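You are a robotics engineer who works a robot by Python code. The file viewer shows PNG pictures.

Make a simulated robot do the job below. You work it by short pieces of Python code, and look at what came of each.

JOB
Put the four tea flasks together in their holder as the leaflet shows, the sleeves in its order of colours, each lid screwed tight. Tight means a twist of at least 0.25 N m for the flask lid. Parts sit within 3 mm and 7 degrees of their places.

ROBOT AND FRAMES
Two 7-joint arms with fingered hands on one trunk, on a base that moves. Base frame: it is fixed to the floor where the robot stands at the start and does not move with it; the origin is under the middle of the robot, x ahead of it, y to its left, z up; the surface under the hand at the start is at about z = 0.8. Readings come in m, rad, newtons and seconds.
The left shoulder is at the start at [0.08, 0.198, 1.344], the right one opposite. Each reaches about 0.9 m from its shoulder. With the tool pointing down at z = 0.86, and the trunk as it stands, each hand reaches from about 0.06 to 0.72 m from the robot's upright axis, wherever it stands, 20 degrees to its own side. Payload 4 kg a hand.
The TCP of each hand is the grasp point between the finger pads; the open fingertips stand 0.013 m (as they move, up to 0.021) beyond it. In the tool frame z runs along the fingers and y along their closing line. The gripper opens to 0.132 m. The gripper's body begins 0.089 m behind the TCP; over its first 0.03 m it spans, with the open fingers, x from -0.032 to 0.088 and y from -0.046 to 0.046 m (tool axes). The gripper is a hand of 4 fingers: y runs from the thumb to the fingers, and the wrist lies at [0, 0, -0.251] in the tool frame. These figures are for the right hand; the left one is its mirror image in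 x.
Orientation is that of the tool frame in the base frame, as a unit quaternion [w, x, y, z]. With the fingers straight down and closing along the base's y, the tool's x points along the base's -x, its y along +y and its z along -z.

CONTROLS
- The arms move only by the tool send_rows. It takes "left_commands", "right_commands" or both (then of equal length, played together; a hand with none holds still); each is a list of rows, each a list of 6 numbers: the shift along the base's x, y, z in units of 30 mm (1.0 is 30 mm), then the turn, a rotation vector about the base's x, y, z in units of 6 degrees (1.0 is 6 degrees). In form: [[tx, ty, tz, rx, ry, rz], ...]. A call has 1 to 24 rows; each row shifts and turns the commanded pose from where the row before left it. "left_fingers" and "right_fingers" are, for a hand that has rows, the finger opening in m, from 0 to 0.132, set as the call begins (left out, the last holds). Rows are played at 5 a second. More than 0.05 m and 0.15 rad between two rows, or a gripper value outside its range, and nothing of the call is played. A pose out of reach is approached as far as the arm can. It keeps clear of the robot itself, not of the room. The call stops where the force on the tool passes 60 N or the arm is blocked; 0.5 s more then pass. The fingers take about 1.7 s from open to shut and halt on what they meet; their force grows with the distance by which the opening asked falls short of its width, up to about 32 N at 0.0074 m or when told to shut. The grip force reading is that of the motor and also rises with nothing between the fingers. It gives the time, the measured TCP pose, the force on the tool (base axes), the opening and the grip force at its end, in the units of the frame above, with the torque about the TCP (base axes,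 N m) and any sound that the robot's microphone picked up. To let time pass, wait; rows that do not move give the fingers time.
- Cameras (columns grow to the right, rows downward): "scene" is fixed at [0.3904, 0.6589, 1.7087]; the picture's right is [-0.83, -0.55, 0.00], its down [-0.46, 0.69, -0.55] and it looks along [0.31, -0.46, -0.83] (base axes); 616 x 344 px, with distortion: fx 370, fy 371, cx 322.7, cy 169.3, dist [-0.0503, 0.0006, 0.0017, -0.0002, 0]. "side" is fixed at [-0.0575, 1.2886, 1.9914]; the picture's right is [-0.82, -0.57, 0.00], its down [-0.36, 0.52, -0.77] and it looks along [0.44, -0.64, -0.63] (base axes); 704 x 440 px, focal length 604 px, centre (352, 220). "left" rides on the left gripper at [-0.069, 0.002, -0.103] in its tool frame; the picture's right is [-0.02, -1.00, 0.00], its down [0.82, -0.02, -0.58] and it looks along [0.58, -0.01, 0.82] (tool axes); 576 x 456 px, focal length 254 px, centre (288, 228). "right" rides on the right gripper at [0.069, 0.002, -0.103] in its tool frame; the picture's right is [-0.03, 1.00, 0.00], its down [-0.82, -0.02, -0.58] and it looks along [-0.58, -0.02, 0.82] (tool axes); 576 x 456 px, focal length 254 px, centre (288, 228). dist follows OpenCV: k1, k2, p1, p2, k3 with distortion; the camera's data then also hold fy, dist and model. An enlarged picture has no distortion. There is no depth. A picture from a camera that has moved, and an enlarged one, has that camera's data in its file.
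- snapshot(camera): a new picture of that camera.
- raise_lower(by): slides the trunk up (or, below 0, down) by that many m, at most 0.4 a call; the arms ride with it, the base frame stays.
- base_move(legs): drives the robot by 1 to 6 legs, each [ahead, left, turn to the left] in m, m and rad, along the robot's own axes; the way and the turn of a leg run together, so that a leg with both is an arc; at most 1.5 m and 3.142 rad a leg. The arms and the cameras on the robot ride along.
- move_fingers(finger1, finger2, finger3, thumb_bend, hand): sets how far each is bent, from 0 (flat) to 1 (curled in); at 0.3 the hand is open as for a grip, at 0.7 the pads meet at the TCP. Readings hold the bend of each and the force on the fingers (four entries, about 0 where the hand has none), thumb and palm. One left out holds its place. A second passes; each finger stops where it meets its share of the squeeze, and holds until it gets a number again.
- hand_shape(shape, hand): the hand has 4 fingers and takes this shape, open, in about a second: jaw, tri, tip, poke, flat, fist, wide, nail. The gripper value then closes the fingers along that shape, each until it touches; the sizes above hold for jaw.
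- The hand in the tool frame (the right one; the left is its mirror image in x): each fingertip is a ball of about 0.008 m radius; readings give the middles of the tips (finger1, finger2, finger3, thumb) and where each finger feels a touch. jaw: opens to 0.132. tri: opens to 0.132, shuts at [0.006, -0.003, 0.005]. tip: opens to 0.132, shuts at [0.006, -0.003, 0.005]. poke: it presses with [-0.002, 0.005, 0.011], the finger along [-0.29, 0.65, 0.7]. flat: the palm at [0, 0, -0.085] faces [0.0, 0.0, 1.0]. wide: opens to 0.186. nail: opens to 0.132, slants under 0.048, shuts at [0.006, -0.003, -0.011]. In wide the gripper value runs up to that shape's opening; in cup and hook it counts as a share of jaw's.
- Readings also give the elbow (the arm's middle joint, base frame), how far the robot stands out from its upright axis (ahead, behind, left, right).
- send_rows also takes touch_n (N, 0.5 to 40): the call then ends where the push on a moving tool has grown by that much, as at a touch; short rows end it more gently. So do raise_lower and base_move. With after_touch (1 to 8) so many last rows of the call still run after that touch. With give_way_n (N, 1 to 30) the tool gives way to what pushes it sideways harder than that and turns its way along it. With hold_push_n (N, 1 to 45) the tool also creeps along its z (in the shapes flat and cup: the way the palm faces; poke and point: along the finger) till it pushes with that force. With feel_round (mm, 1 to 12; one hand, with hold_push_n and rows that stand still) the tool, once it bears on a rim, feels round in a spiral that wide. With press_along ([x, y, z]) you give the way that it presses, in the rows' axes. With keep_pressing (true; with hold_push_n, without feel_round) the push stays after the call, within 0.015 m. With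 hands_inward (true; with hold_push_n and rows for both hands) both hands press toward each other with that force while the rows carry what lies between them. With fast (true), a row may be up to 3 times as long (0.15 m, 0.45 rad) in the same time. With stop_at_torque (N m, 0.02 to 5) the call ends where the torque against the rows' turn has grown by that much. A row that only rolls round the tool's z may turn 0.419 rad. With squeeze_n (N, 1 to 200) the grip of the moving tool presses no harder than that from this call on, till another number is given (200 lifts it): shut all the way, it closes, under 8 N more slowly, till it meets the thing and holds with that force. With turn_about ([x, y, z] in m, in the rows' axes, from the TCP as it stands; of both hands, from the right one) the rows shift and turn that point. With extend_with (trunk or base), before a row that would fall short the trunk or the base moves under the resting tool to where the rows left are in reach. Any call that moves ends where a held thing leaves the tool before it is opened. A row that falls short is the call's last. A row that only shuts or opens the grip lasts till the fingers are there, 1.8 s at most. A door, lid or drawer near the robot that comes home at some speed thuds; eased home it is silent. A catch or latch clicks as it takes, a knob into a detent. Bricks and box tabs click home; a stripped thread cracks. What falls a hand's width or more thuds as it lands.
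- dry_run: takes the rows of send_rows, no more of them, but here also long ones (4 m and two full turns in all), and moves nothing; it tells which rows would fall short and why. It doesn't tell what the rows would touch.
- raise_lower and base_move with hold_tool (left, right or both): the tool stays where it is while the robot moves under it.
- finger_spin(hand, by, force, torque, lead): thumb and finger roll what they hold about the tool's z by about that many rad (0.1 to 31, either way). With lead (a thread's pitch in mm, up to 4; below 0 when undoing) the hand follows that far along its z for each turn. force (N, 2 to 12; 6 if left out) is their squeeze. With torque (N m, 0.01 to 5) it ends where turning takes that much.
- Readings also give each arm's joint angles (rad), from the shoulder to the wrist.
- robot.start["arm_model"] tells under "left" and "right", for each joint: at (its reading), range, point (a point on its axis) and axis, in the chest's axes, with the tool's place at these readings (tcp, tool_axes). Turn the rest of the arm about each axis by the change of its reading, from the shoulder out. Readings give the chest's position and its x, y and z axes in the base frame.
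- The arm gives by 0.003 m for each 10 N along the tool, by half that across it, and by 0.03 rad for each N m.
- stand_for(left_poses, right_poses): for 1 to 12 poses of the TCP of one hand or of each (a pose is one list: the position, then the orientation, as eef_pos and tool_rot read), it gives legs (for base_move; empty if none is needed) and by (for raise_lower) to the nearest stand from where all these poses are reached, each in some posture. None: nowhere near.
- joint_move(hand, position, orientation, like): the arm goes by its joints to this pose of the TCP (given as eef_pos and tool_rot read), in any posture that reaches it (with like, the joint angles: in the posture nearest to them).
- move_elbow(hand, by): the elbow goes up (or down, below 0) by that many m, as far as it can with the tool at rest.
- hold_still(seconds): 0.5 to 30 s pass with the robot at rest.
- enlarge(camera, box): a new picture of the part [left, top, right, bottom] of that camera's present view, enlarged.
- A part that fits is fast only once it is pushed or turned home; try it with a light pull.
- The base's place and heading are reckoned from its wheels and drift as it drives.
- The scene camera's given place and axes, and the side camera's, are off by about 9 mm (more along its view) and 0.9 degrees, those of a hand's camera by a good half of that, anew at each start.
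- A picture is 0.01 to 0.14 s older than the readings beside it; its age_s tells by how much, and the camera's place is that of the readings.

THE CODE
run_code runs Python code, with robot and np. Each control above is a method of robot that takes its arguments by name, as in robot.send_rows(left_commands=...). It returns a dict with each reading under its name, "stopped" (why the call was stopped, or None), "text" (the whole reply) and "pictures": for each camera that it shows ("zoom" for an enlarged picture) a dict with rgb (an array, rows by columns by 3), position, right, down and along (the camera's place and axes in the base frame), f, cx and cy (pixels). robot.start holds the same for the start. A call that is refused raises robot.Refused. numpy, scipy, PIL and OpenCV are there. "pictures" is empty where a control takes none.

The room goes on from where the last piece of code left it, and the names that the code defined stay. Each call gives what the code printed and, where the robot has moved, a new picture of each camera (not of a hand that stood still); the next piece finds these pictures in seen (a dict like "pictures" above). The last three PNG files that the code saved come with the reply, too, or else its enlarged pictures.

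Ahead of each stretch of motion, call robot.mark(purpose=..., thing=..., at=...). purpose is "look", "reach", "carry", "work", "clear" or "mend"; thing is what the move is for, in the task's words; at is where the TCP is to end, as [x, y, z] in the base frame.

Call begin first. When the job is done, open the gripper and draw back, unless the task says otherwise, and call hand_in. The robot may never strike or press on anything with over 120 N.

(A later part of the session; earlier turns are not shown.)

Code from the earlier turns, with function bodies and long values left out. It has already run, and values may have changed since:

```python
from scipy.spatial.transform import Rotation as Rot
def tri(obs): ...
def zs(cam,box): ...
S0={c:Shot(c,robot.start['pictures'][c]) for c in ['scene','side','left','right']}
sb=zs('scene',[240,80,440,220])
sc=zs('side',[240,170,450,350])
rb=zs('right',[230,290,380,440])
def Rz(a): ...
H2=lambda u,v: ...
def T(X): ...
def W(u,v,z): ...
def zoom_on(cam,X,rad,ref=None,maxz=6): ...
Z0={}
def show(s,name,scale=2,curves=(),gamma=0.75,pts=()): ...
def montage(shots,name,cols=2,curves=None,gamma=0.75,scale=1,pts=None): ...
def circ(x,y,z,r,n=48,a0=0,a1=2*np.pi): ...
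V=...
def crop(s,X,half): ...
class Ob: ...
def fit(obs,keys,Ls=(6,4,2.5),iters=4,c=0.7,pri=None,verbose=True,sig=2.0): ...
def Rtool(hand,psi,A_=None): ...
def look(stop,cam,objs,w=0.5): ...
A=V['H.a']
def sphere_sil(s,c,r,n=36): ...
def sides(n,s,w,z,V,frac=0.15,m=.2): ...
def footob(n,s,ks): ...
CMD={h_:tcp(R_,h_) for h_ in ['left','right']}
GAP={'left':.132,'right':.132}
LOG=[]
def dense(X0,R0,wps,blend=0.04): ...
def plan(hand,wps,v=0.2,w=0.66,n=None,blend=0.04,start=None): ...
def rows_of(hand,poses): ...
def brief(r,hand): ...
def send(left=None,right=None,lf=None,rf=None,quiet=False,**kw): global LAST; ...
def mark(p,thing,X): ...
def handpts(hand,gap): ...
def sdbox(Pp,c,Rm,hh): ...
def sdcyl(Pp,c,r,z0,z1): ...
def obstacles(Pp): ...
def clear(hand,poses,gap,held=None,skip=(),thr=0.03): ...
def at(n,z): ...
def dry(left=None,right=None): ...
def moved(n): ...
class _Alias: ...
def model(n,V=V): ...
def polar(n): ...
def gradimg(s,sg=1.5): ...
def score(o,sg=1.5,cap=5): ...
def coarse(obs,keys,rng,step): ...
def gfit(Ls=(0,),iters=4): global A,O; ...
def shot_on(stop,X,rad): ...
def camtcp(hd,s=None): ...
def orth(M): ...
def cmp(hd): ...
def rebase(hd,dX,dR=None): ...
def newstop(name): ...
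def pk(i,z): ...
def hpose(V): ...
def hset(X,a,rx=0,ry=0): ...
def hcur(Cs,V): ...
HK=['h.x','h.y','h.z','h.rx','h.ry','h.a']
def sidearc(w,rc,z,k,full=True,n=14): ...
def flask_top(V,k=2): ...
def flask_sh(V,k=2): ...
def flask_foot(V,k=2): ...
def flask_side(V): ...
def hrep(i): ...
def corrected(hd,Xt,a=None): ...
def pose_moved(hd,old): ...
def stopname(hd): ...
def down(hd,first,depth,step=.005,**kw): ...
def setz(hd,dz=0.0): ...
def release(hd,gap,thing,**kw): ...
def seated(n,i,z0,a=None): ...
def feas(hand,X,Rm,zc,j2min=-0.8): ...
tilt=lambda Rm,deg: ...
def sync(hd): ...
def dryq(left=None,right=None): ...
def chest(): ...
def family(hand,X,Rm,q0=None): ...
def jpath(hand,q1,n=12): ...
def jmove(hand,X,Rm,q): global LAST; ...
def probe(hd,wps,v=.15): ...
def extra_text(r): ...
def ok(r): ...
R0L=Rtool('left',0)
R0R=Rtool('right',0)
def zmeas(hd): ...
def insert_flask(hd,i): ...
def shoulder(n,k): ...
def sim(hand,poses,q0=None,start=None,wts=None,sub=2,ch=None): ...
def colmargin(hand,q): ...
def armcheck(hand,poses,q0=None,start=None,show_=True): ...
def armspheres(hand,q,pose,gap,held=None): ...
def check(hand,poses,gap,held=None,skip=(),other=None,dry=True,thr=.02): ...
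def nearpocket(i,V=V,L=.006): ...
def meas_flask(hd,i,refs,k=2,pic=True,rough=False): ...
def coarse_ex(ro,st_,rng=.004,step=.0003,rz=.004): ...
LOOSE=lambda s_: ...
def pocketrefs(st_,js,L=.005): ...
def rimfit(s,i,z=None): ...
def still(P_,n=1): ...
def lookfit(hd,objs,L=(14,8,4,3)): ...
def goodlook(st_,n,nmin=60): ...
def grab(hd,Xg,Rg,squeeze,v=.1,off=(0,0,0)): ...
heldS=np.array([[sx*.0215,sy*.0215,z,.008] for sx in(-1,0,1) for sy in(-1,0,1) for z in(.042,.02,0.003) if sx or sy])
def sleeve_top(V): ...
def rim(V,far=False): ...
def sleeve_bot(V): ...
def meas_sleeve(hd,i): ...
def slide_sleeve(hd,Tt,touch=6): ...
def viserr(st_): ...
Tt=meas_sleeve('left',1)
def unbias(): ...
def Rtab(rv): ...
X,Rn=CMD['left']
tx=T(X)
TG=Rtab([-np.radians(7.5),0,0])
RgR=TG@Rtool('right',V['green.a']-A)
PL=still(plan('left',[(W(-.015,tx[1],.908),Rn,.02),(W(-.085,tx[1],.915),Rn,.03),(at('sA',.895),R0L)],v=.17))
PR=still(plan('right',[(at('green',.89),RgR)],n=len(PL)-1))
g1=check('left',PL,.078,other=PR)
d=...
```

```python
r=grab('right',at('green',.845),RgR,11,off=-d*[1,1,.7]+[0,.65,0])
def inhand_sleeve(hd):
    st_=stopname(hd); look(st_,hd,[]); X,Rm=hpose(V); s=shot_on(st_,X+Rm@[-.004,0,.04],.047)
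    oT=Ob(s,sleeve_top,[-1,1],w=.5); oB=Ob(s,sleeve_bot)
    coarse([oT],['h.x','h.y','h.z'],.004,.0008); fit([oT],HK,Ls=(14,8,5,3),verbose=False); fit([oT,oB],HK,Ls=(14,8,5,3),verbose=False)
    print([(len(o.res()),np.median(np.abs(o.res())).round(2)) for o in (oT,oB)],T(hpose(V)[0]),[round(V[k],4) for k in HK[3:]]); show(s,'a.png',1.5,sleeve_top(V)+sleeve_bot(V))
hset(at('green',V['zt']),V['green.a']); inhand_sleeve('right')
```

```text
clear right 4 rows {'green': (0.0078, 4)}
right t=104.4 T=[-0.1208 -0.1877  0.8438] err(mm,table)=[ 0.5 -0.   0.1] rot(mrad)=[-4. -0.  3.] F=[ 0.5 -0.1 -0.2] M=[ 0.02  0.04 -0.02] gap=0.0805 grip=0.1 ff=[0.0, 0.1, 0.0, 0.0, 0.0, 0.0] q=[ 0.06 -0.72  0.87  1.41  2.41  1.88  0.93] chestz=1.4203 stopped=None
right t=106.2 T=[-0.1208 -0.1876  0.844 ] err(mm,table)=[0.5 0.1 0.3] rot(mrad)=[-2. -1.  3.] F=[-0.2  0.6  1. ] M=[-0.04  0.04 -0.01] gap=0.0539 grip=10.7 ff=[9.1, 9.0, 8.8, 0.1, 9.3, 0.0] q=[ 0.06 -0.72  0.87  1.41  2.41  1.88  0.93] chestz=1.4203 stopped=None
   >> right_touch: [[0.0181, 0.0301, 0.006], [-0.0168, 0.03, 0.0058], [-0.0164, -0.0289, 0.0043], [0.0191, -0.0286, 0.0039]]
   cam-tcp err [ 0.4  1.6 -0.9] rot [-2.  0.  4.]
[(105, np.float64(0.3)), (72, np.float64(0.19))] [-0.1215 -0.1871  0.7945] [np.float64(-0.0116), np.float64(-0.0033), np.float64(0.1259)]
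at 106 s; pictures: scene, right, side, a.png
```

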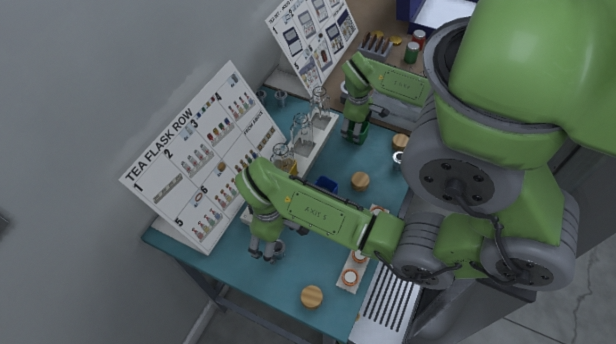

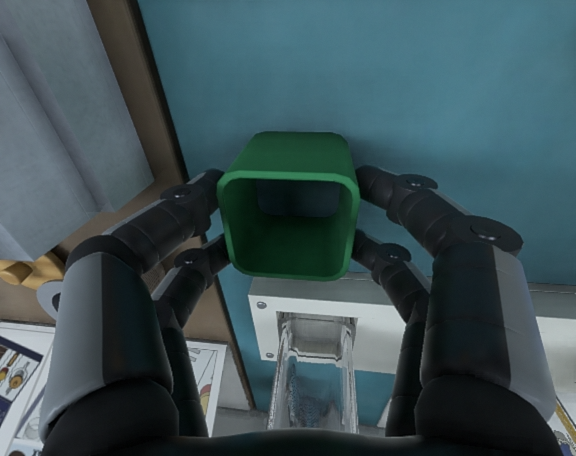

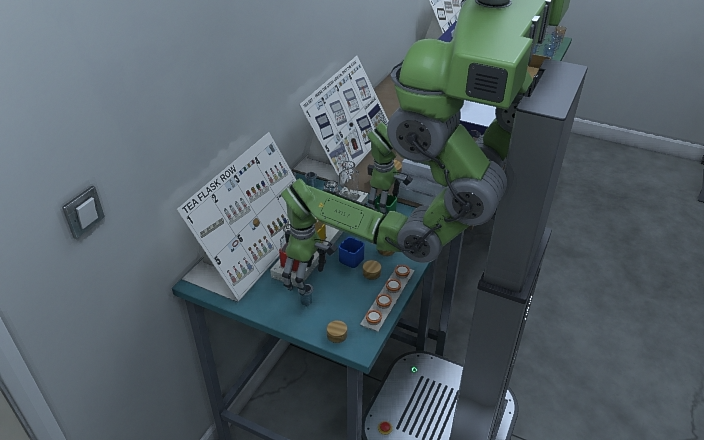

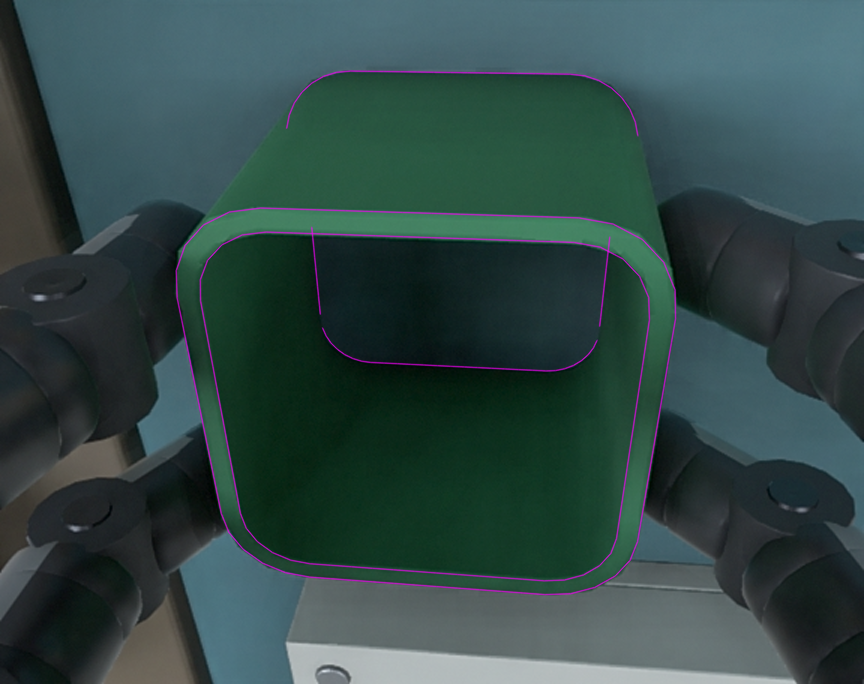

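```python
old=CMD['right']; RT=TG@R0R
off=CMD['right'][0]-hpose(V)[0]; off[:2]=0
tg_=T(at('green',0))
wps=[(W(tg_[0]+.004,tg_[1]+.01,.88),RgR,.02),(W(-.085,-.09,1.015),RT,.035),(pk(3,1.022),RT,.008),(pk(3,1.012),RT)]
PR=still(plan('right',wps,v=.17))
hS=heldS.copy(); hS[:,:3]=heldS[:,:3]@Rot.from_rotvec([np.radians(-7.5),0,0]).as_matrix().T
print(RT@hS[0,:3],R0R@heldS[0,:3])
if check('right',PR,.055,hS,skip=['green','table']):
    mark('carry','green sleeve',pk(3,.878))
    r=send(right=PR); cmp('right'); pose_moved('right',old); inhand_sleeve('right')
```

```text
[ 0.0245 -0.018  -0.042 ] [ 0.0245 -0.018  -0.042 ]
clear right 11 rows {'f3': (0.0077, 10)}
arm right: column 0.003 (row 1, end 0.048) ikerr 0.1 limit j3 0.23 elbow z 1.14 q [-0.29 -0.38  1.3   0.99  1.98  2.55  0.79]
   arm-arm 0.206 (row 10)
dry: every row is in reach
right t=108.7 T=[ 0.001  -0.0555  1.0133] err(mm,table)=[1.  1.8 1.3] rot(mrad)=[-3.  4.  1.] F=[-1.  -0.  -0.2] M=[-0.02 -0.01  0.02] gap=0.0538 grip=11.0 ff=[9.0, 9.2, 8.8, 0.1, 9.1, 0.0] q=[-0.3  -0.38  1.3   0.99  1.98  2.56  0.79] chestz=1.4213 stopped=None
   >> right_touch: [[0.0178, 0.0292, 0.0056], [-0.0168, 0.0297, 0.0054], [-0.016, -0.0285, 0.0038], [0.0186, -0.0289, 0.0036]]
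   cam-tcp err [1.7 2.4 0.3] rot [-4.  3.  1.]
[(111, np.float64(0.33)), (71, np.float64(0.27))] [ 0.0006 -0.0561  0.9641] [np.float64(-0.0193), np.float64(0.0008), np.float64(0.1461)]
at 109 s; pictures: scene, right, side, a.png
```

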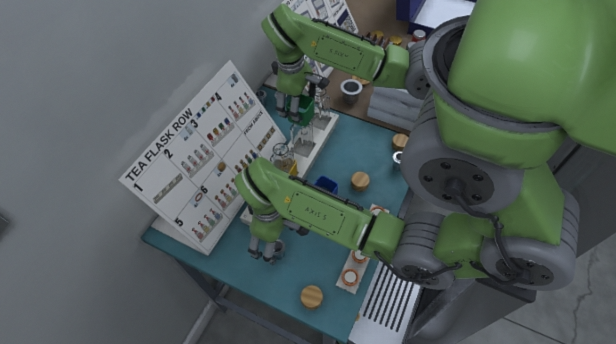

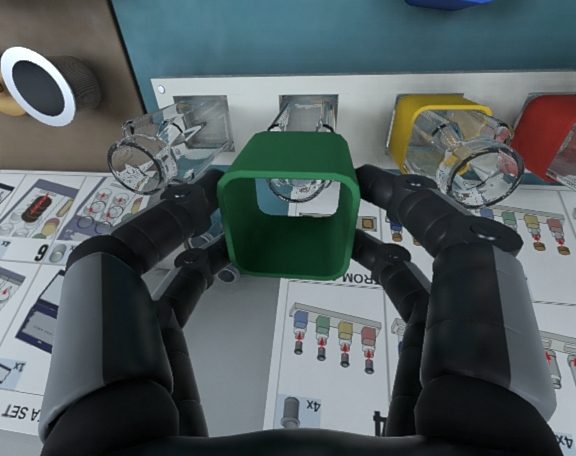

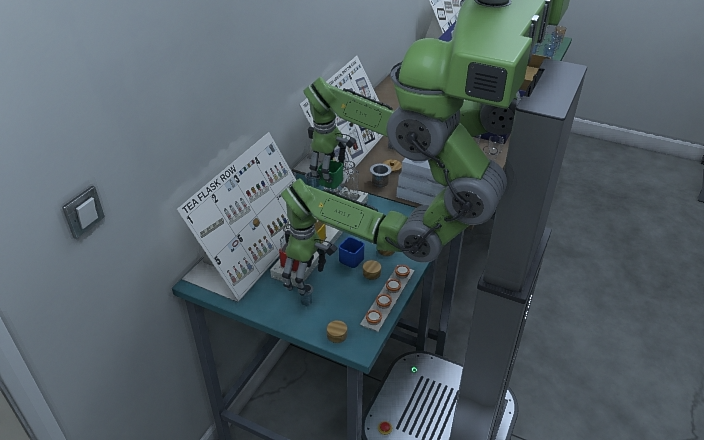

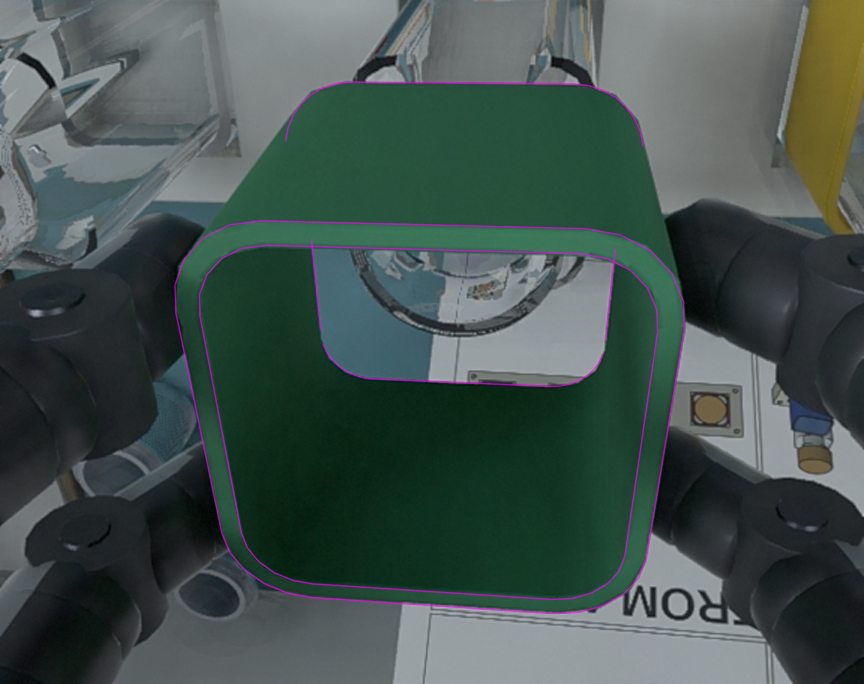

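```python
old=CMD['right']; V['h.ry']+=.003
tg=corrected('right',pk(3,.936)); r=send(right=still(plan('right',[tg],n=3))); pose_moved('right',old); Tt=meas_sleeve('right',3)
```

```text
right t=110.4 T=[-0.0008 -0.0595  0.9842] err(mm,table)=[-0.1 -0.2  0.4] rot(mrad)=[-4. -7.  7.] F=[-0.5 -0.7 -0.3] M=[ 0.01 -0.02  0.  ] gap=0.0538 grip=11.0 ff=[9.0, 9.2, 8.9, 0.1, 9.3, 0.1] q=[-0.29 -0.38  1.18  1.09  2.07  2.45  0.86] chestz=1.422 stopped=None
   >> right_touch: [[0.0181, 0.0295, 0.0055], [-0.0162, 0.03, 0.0057], [-0.0165, -0.0289, 0.0032], [0.0195, -0.0288, 0.0039]]
res [(100, np.float64(0.32)), (67, np.float64(0.38)), (91, np.float64(0.45))] rim vs nominal [ 0.7 -1.5  0.4] sd [0.53 0.09 0.66]
sleeve bottom vs rim [ -3.    -0.59 -17.81] tilt/yaw [ -3.4 -13.1   5.8]
at 110 s; pictures: scene, right, side, a.png
```

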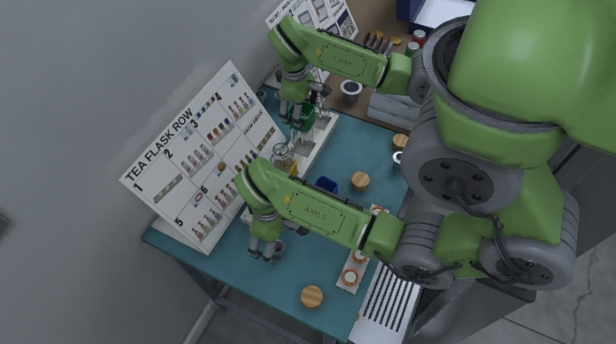

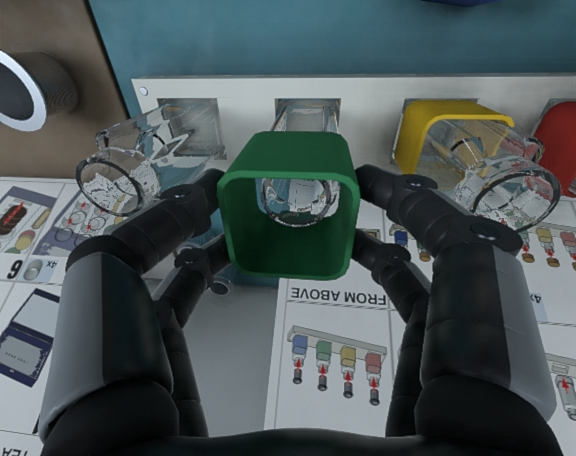

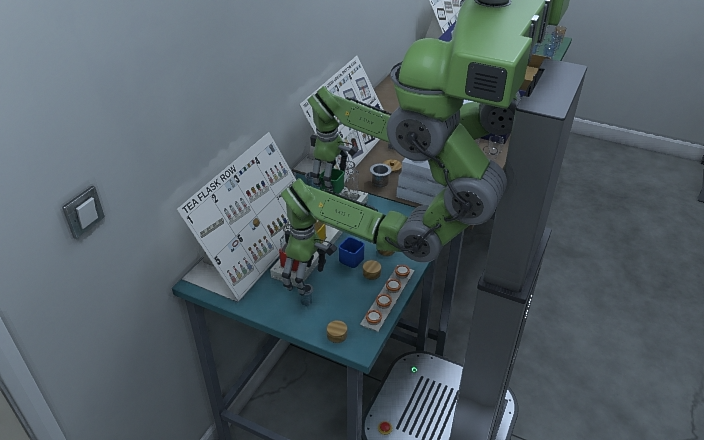

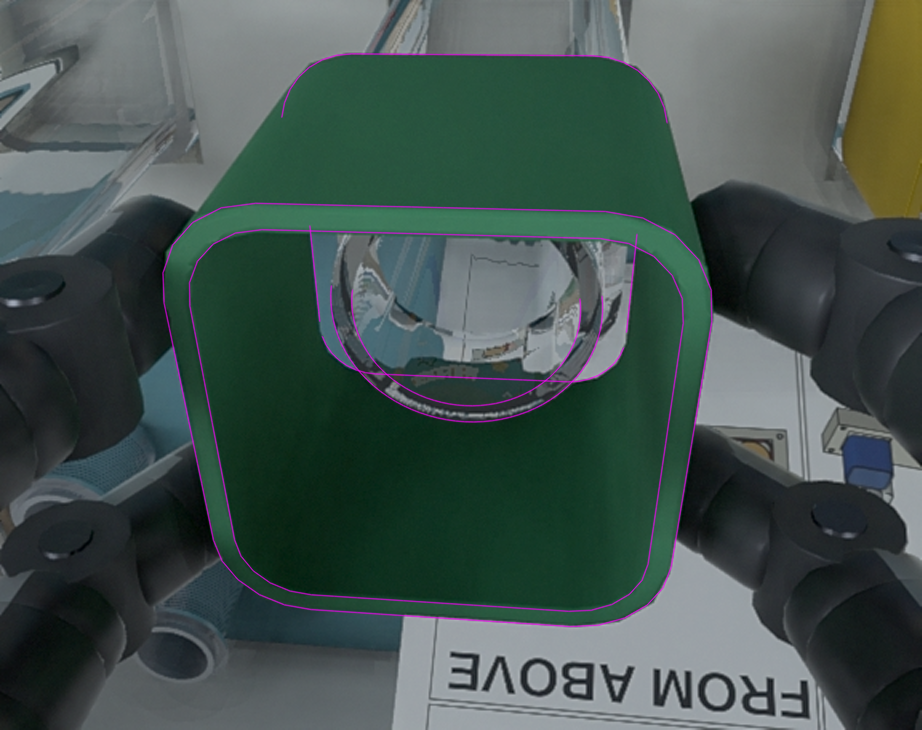

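```python
V['h.ry']+=.003; r=slide_sleeve('right',Tt)
```

```text
right t=115.6 T=[ 0.0027 -0.0577  0.8776] err(mm,table)=[-0.   1.2  3.8] rot(mrad)=[-6. -4.  4.] F=[ 0.9  1.  -0.5] M=[-0.01 -0.03  0.03] gap=0.0541 grip=10.9 ff=[10.6, 10.3, 10.3, 0.0, 10.7, 0.0] q=[-0.28 -0.22  0.8   1.08  2.33  2.08  1.13] chestz=1.4219 stopped=stopped in row 16 (right hand): the force on the tool changed by as much as was asked; the commanded pose now lies on the row's line, as far along as the tool got
   >> right_touch: [[0.0182, 0.03, 0.0062], [-0.0169, 0.0291, 0.0052], [-0.0168, -0.0303, 0.0043], [0.0198, -0.03, 0.004]] | stopped in row 16 (right hand): the force on the tool changed by as much as was asked; the commanded pose now lies on the row's line, as far along as the tool got
sleeve bottom above foot (mm) -0.9
at 116 s; pictures: scene, right, side
```

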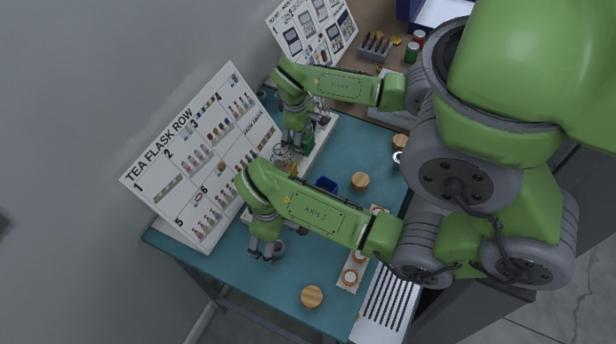

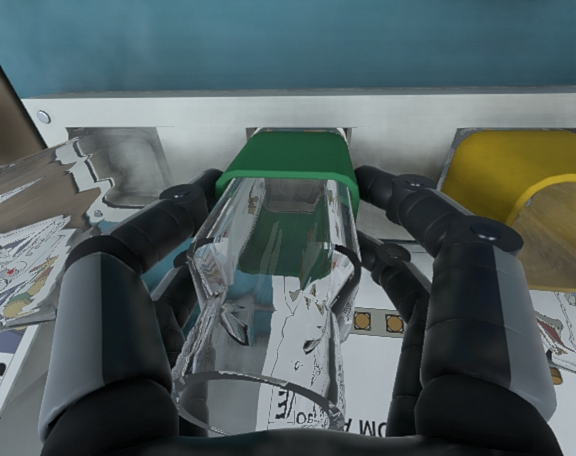

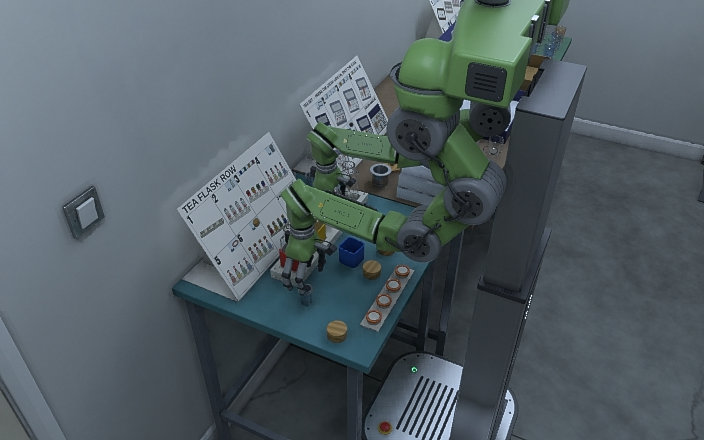

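```python
seated('green',3,V['H.zf']+V['fl.hf'])
X,Rn=CMD['right']; tx=T(X); GAP['right']=.078; RgR=Rtool('right',V['blue.a']-A)
PR=still(plan('right',[(W(0,tx[1],.915),R0R,.008),(W(-.085,tx[1],.92),R0R,.03),(at('blue',.893),RgR)],v=.17))
if check('right',PR,.078):
    release('right',.078,'green sleeve')
    mark('reach','blue sleeve',at('blue',.846))
    r=send(right=PR); cmp('right')
    sr_=lookfit('right',['blue']); d=viserr(sr_)
```

```text
clear right 10 rows {'f3': (0.0014, 1), 'green': (0.0059, 1)}
arm right: column 0.038 (row 2, end 0.098) ikerr 0.1 limit j5 0.48 elbow z 1.13 q [-0.65 -0.49  0.83  1.41  2.38  2.17  1.6 ]
   arm-arm 0.077 (row 9)
dry: every row is in reach
right t=119.4 T=[-0.1246  0.0552  0.8939] err(mm,table)=[-1.8  1.6  0.9] rot(mrad)=[-1.  4.  9.] F=[-0.5  0.9 -0.2] M=[0.   0.02 0.03] gap=0.0767 grip=0.1 ff=[0.0, 0.0, 0.0, 0.1, 0.0, 0.0] q=[-0.66 -0.48  0.81  1.43  2.37  2.19  1.58] chestz=1.4216 stopped=None
   cam-tcp err [-2.6  0.4  1.5] rot [-3.  5.  8.]
r32 {'blue': (98, 0.19)} extra(table) [-0.8  0.6  0.4] [ 0. -0.  0.]
   seen err [-3.4  0.9  1.9]
at 119 s; pictures: scene, right, side, 488_zoom.png
```

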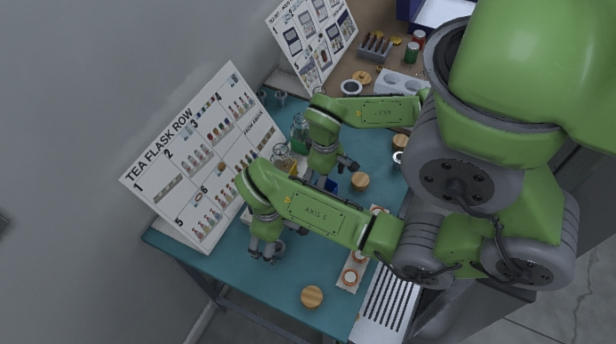

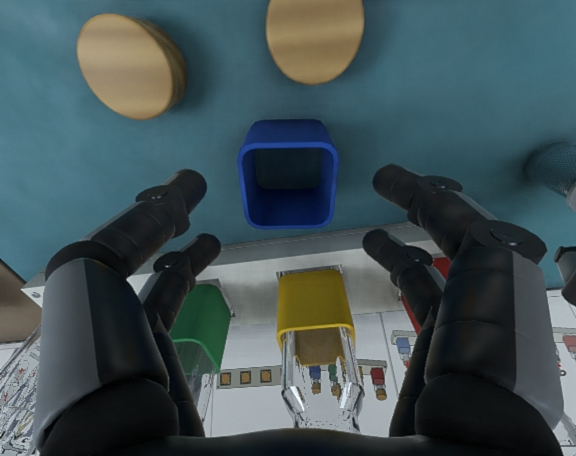

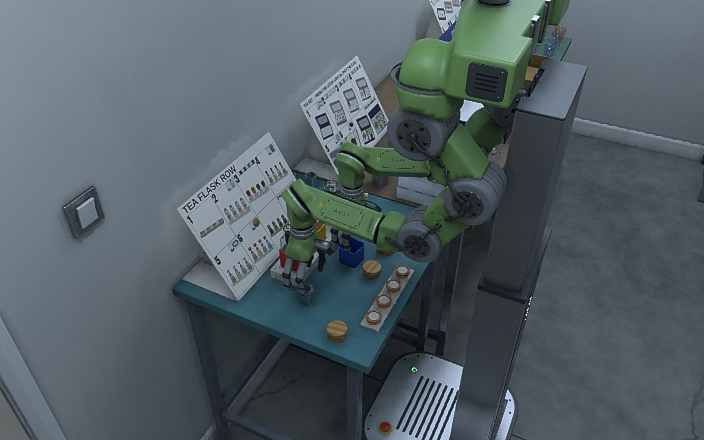

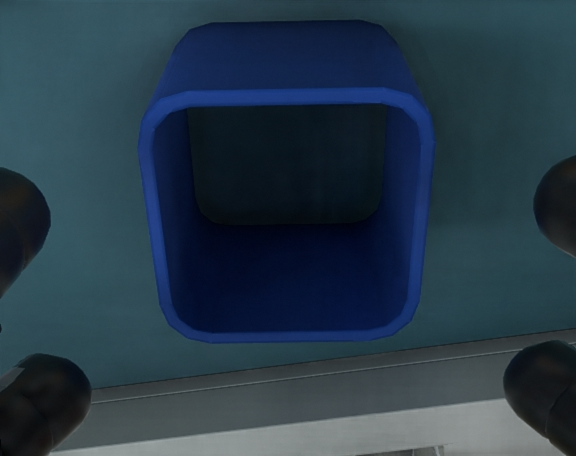

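```python
rebase('right',[0,0,0],[-3,0,5])
r=grab('right',at('blue',.846),RgR,12,off=-d*[.6,.8,.7])
tb=T(at('blue',0))
wps=[(W(tb[0]+.003,tb[1]-.004,.90),RgR,.03),(W(-.08,-.10,1.02),R0R,.04),(pk(4,1.022),R0R,.012),(pk(4,.987),R0R)]
PR=still(plan('right',wps,v=.18)); g=check('right',PR,.055,heldS,skip=['blue','table']); print(g); clear('right',PR[:-3],.055,heldS,skip=['blue','table'])
```

```text
clear right 4 rows {'blue': (0.0072, 4)}
right t=120.4 T=[-0.121   0.0533  0.8443] err(mm,table)=[-0.3  0.5 -0.3] rot(mrad)=[-4.  3.  5.] F=[ 0.5 -0.6  0.5] M=[0.01 0.01 0.02] gap=0.0767 grip=0.1 ff=[0.0, 0.0, 0.0, 0.0, 0.0, 0.0] q=[-0.65 -0.41  0.66  1.38  2.48  2.    1.69] chestz=1.4216 stopped=None
right t=122.1 T=[-0.1213  0.0532  0.8445] err(mm,table)=[-0.6  0.4 -0.1] rot(mrad)=[-2.  0.  5.] F=[-0.1 -0.3 -0.1] M=[ 0.03 -0.   -0.03] gap=0.0536 grip=12.6 ff=[10.6, 10.3, 9.7, 0.1, 11.3, 0.0] q=[-0.65 -0.41  0.66  1.38  2.48  2.    1.69] chestz=1.4216 stopped=None
   >> right_touch: [[0.0184, 0.0296, 0.0046], [-0.0174, 0.0287, 0.0052], [-0.0179, -0.029, 0.0044], [0.0185, -0.0292, 0.0059]]
   cam-tcp err [-0.7 -0.4  0.3] rot [-2.  2.  2.]
clear right 13 rows {'f4': (-0.009, 13)}
arm right: column 0.009 (row 10, end 0.022) ikerr 0.2 limit j3 0.27 elbow z 1.12 q [ 0.09 -0.42  1.21  1.1   2.21  2.43  0.56]
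   arm-arm 0.084 (row 1)
dry: every row is in reach
True
clear right 10 rows {'lB': (0.0264, 1), 'f3': (0.0289, 8), 'f4': (0.0168, 9)}
at 122 s; pictures: scene, right, side
```

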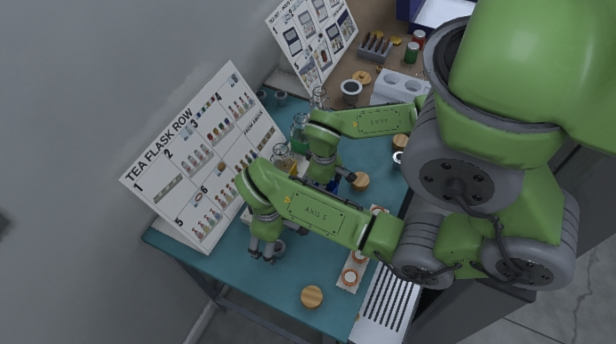

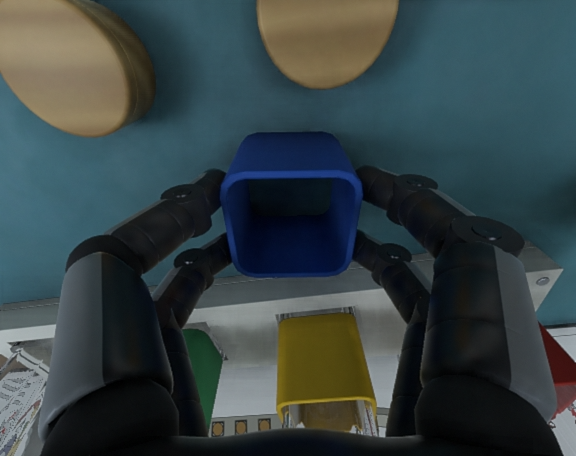

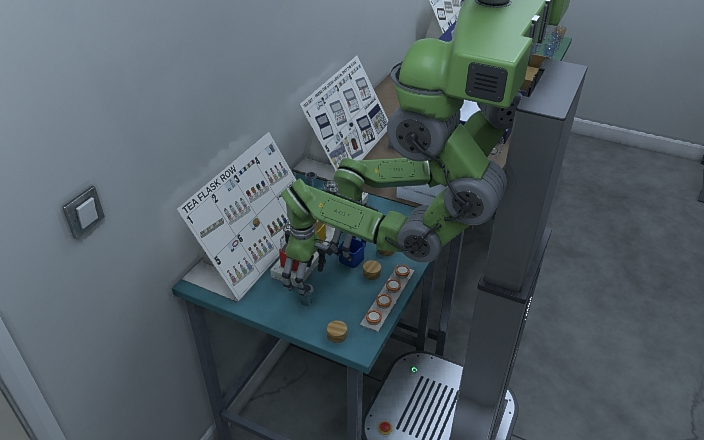

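```python
mark('carry','blue sleeve',pk(4,.88))
r=send(right=PR); cmp('right')
hset(CMD['right'][0]+[0,0,-.049],A); Tt=meas_sleeve('right',4)
```

```text
right t=125.0 T=[ 0.0001 -0.1725  0.9868] err(mm,table)=[ 0.1 -0.7 -0.2] rot(mrad)=[-0. -4. -1.] F=[ 0.3  0.2 -1. ] M=[0.04 0.02 0.02] gap=0.0535 grip=12.2 ff=[10.6, 10.3, 9.7, 0.0, 11.1, 0.1] q=[ 0.09 -0.43  1.2   1.12  2.22  2.42  0.56] chestz=1.425 stopped=None
   >> right_touch: [[0.0186, 0.0292, 0.005], [-0.0173, 0.0299, 0.0052], [-0.0165, -0.029, 0.0046], [0.0187, -0.0284, 0.0043]]
   cam-tcp err [-1.   0.1 -0.5] rot [ 1. -1. -2.]
res [(130, np.float64(0.27)), (70, np.float64(0.48)), (98, np.float64(0.52))] rim vs nominal [ 0.7 -0.1 -0.4] sd [0.53 0.11 0.7 ]
sleeve bottom vs rim [ -1.89   1.27 -16.85] tilt/yaw [  5.6  -7.7 -11.9]
at 125 s; pictures: scene, right, side, a.png
```

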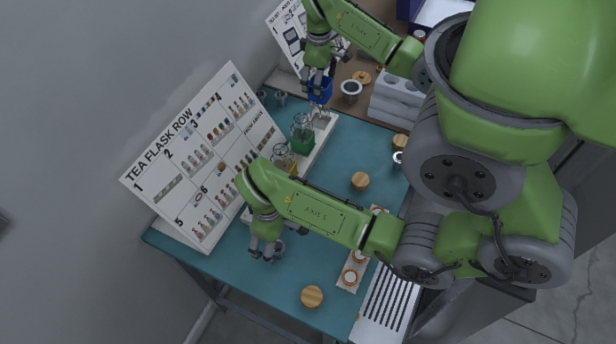

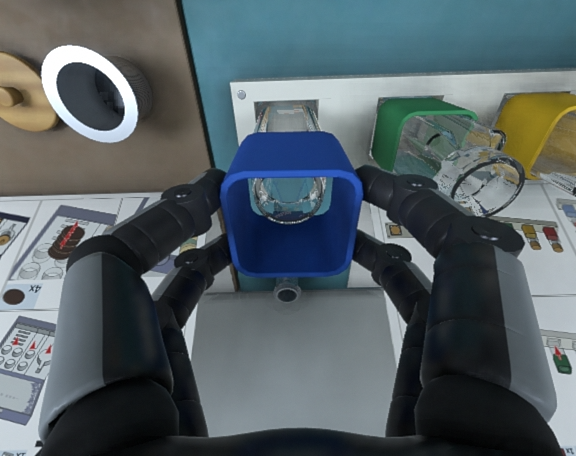

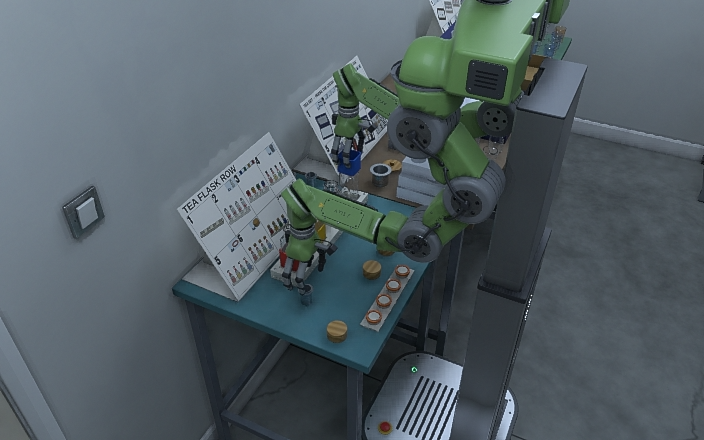

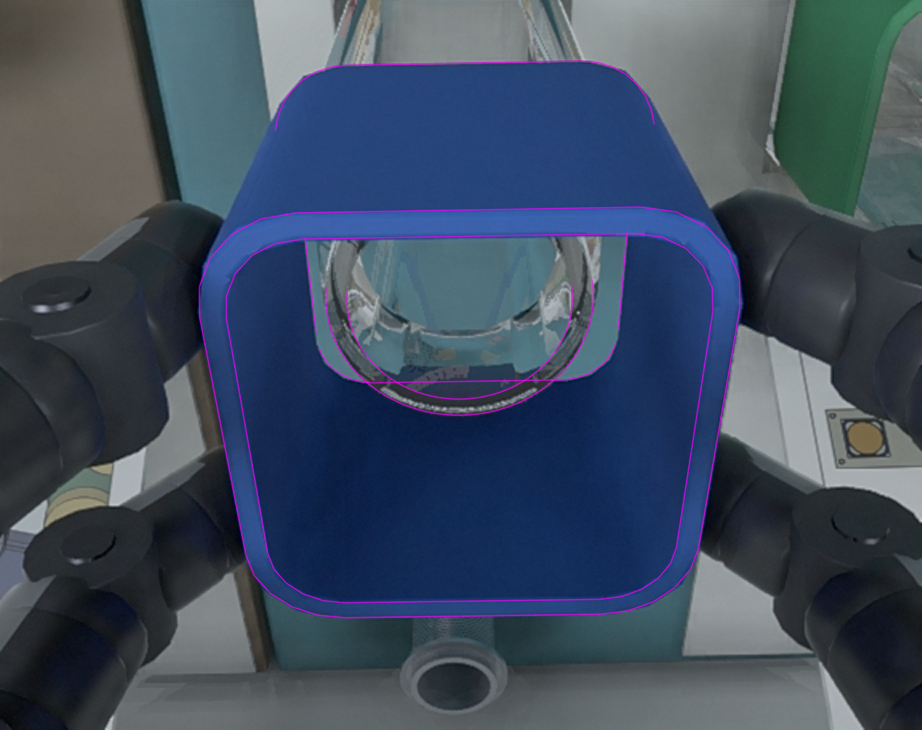

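```python
V['h.ry']+=.003; r=slide_sleeve('right',Tt)
```

```text
right t=129.8 T=[ 0.0014 -0.1734  0.8786] err(mm,table)=[-0.7 -0.6  2.6] rot(mrad)=[-4. -2. -5.] F=[-0.5 -1.   3.7] M=[0.04 0.05 0.01] gap=0.0535 grip=12.2 ff=[10.4, 10.1, 10.0, 0.0, 11.7, 0.0] q=[ 0.09 -0.29  0.84  1.1   2.45  2.03  0.8 ] chestz=1.4251 stopped=None
   >> right_touch: [[0.0178, 0.0298, 0.0045], [-0.0168, 0.0287, 0.0054], [-0.0168, -0.0291, 0.0048], [0.0189, -0.0287, 0.0049]]
sleeve bottom above foot (mm) -0.9
at 130 s; pictures: scene, right, side
```

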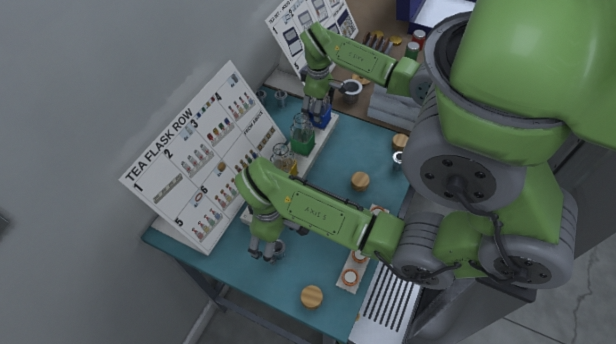

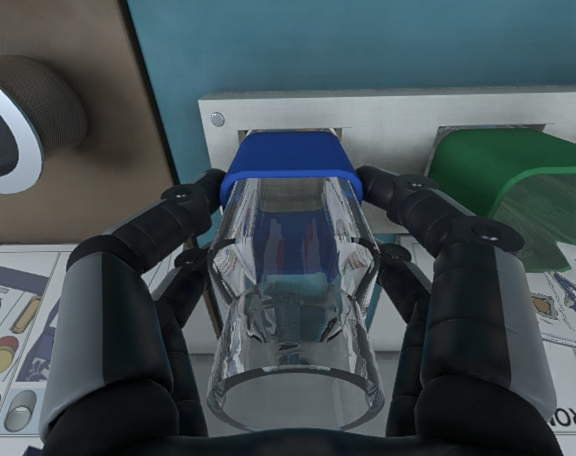

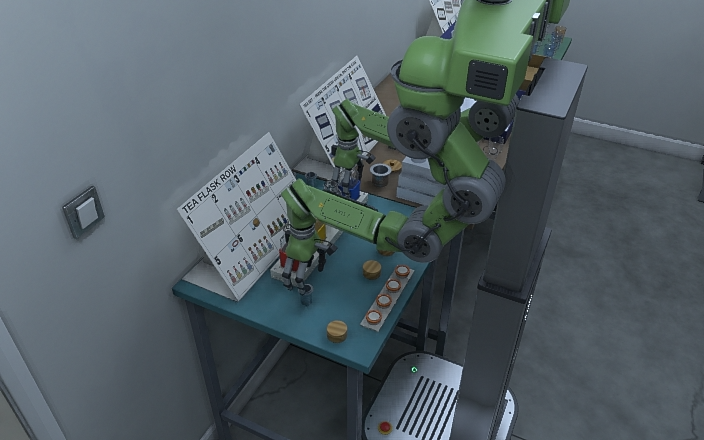

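```python
CMD['right']=LOG[-1][0]['right']
seated('blue',4,V['H.zf']+V['fl.hf'])
print('leaflet2 corner',T(tri([(sb,H2(477,97)),(sc,H2(688,60))])[0]),T(rb.onz(H2(222,305),V['zt'])))
s=zs('scene',[255,0,345,100]); t=zs('side',[290,50,400,190]); 
e2=[np.array([W(.074,-.278,V['zt']),W(.224,-.278,1.057)])]
sl_=lookfit('left',['sA']); d=viserr(sl_)
V['st.rb']=.016
def stwire(x,y,z0): return [circ(x,y,z0+z,r) for z,r in [(.051,V['st.ri']),(.051,.016),(.0471,.016),(.0471,V['st.rf']),(.0455,V['st.rf']),(.003,V['st.rb'])]]
a=shot_on(sl_,at('sA',.83),.03)
X,Rm=CMD['left']; hh=zoom_on('side',X+[0,0,.03],.1,S0['side']); hp=handpts('left',.077)
montage([s,t,a,hh],'a.png',2,[e2,e2,stwire(V['sA.x'],V['sA.y'],V['zt']),[sphere_sil(hh,X+Rm@p[:3],p[3]) for p in hp[:32]]],scale=1.3)
b=Z0['sC','right']; montage([crop(b,at('sC',.825),130)],'b.png',1,[stwire(V['sC.x'],V['sC.y'],V['zt'])],scale=4)
```

```text
leaflet2 corner [ 0.0733 -0.2676  0.8031] [ 0.0776 -0.2685  0.7963]
l34 {'sA': (98, 0.1)} extra(table) [0.4 1.  1. ] [ 0.1 -0.   0. ]
   seen err [-1.1  0.1  0.6]
at 130 s; pictures: a.png, b.png
```

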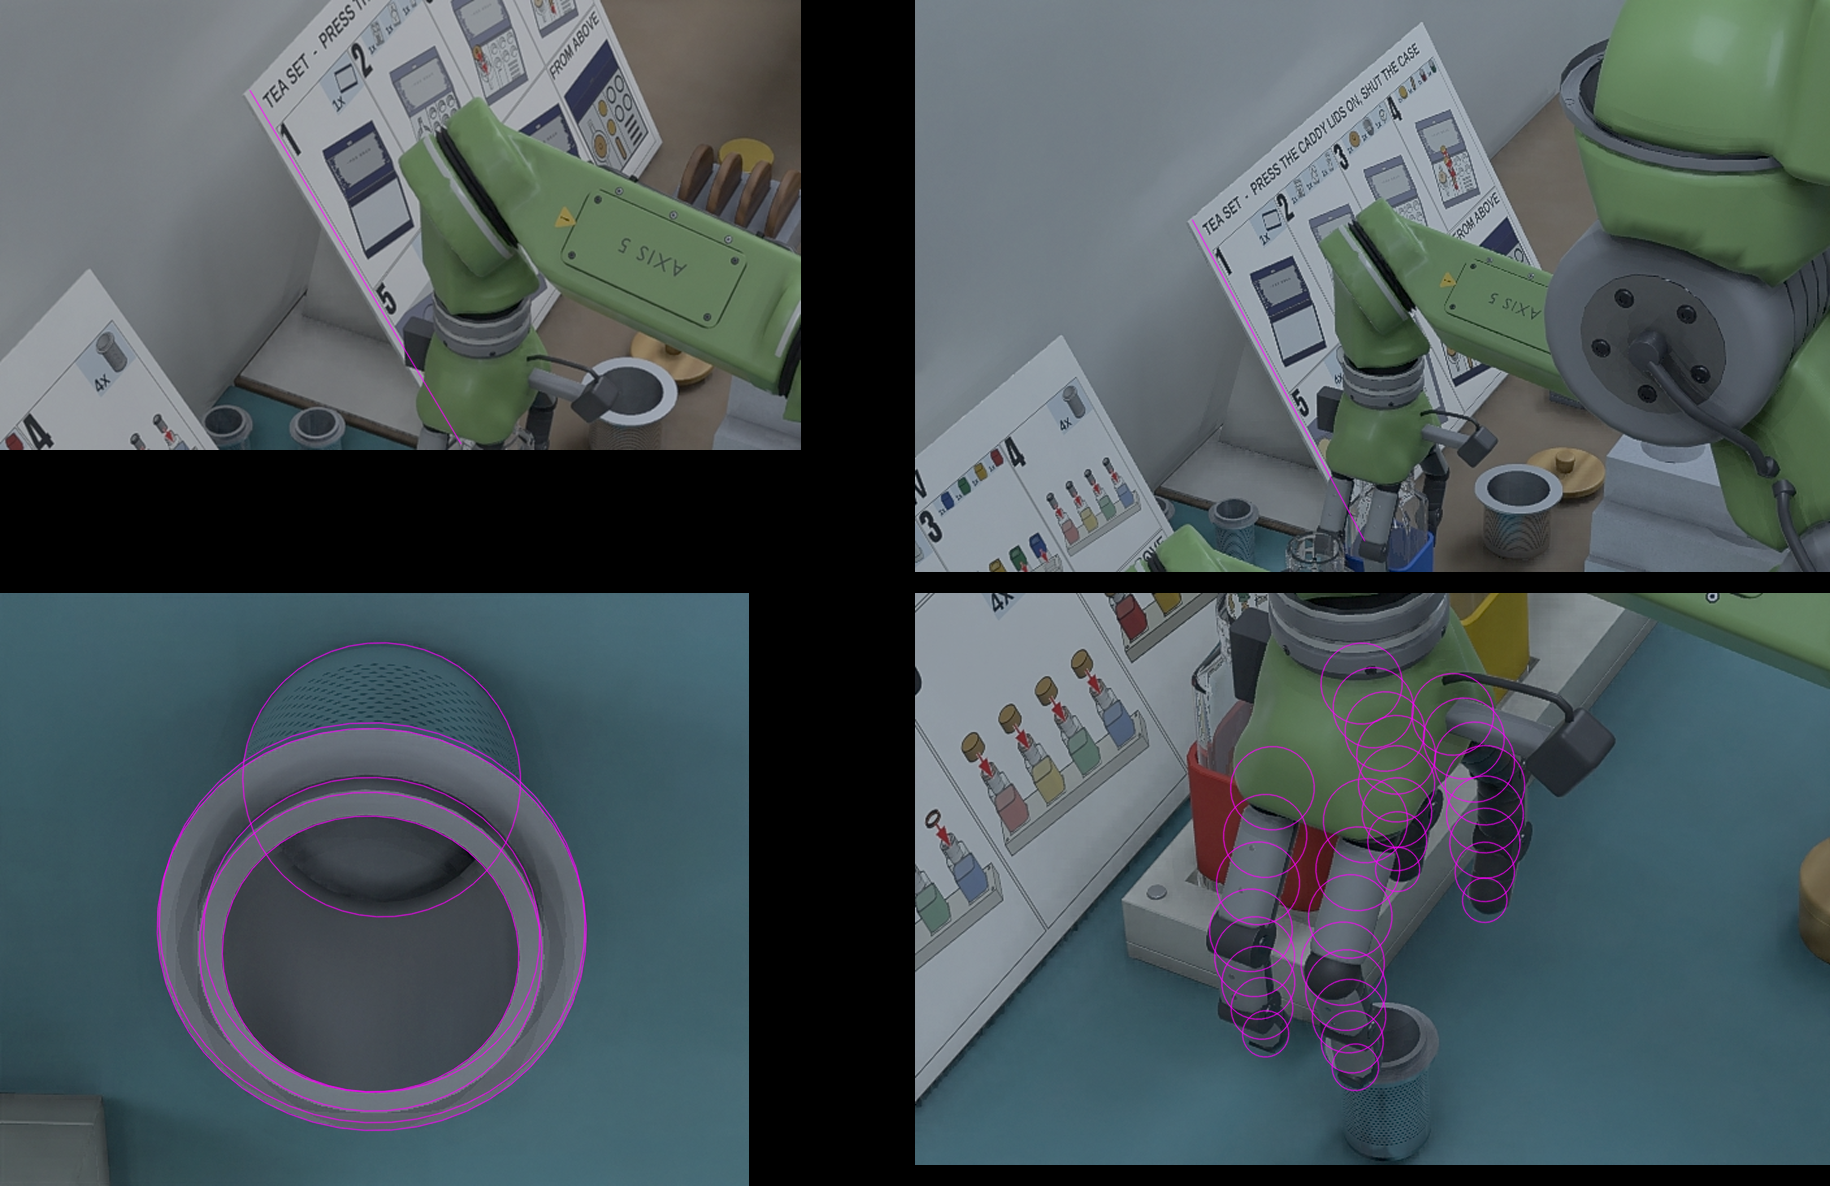

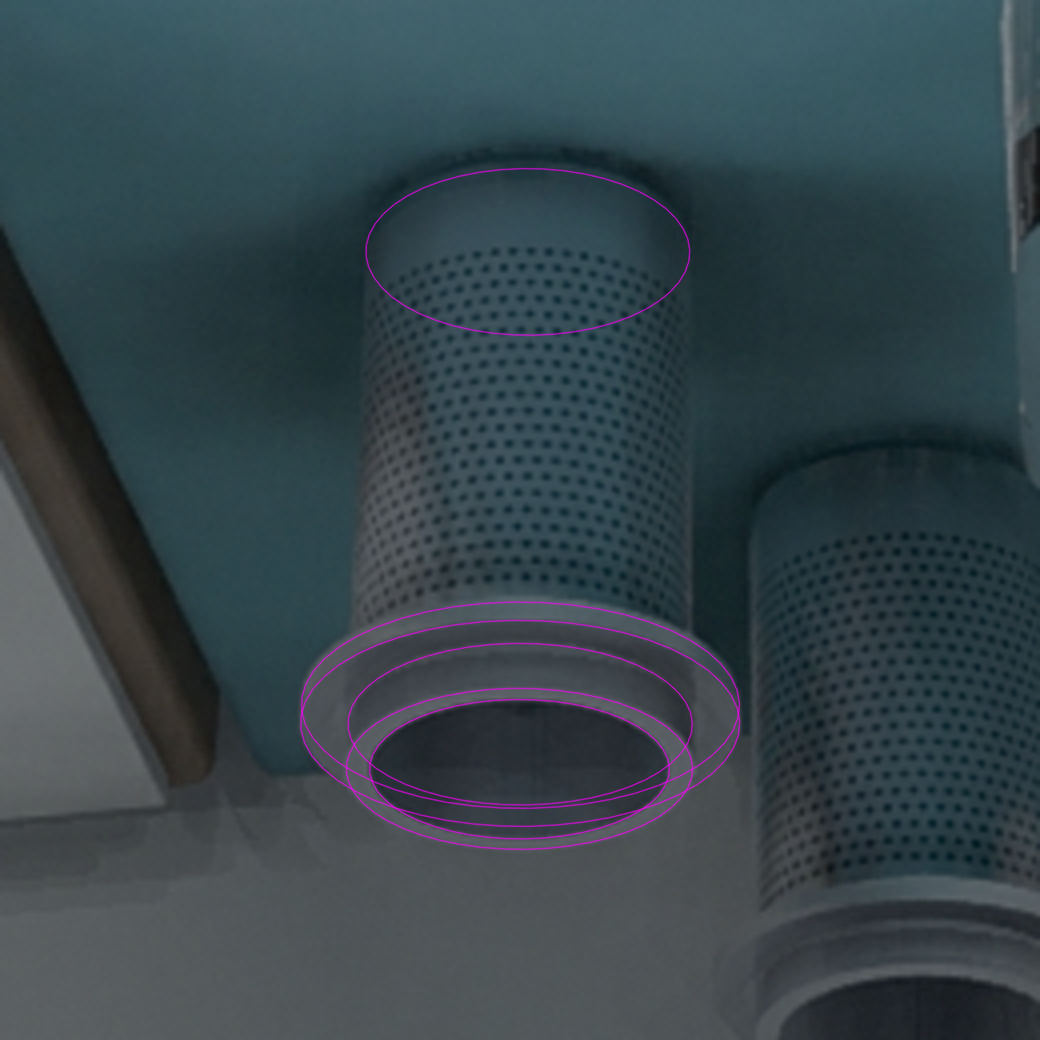

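```python
_obst0=obstacles
def obstacles(Pp):
    D=_obst0(Pp); Rl=Rz(A)@Rot.from_rotvec([0,np.radians(30),0]).as_matrix()
    D['leaflet2']=sdbox(Pp,W(.151,-.479,.927),Rl,np.array([.004,.212,.152])); D['wall']=D['wall']+.003
    return D
ZF=V['zt']+.0462   # flange middle
X,Rn=CMD['right']; tx=T(X); GAP['right']=.078; TD=Rtab([0,-np.radians(5.5),0]); RgR=TD@R0R; td=T(at('sD',0))
PR=still(plan('right',[(W(0,tx[1],1.0),R0R,.02),(W(.13,td[1],.985),RgR,.05),(W(td[0]-.003,td[1],.90),RgR)],v=.19))
print(check('right',PR,.078))
P2=plan('right',[(at('sD',ZF+.005),RgR)],start=PR[-1],v=.08); print(check('right',PR+P2,.05))
```

```text
clear right 12 rows {'f4': (0.0032, 1), 'blue': (0.0065, 1), 'wall': (0.0132, 12)}
arm right: column 0.027 (row 3, end 0.204) ikerr 0.1 limit j5 0.18 elbow z 1.14 q [0.07 0.75 0.2  0.45 2.69 1.56 1.04]
   arm-arm 0.225 (row 11)
dry: every row is in reach
True
clear right 17 rows {'f4': (-0.0022, 1), 'blue': (-0.0057, 1), 'wall': (0.0102, 17), 'sD': (0.0085, 17), 'sC': (0.0142, 17)}
arm right: column 0.027 (row 3, end 0.247) ikerr 10.8 limit j5 0.00 elbow z 1.14 q [ 0.07  1.22 -0.32  0.12  2.86  1.07  1.21]
   arm-arm 0.225 (row 17)
dry: right hand would fall short: row 17 (row 17: the arm is stretched; short by 0.007 m and 0.0 rad; the last pose is in reach with the trunk moved by -0.15 m; with extend_with the robot looks for a place from which the rows are in reach)
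False
at 130 s; pictures: scene, side
```

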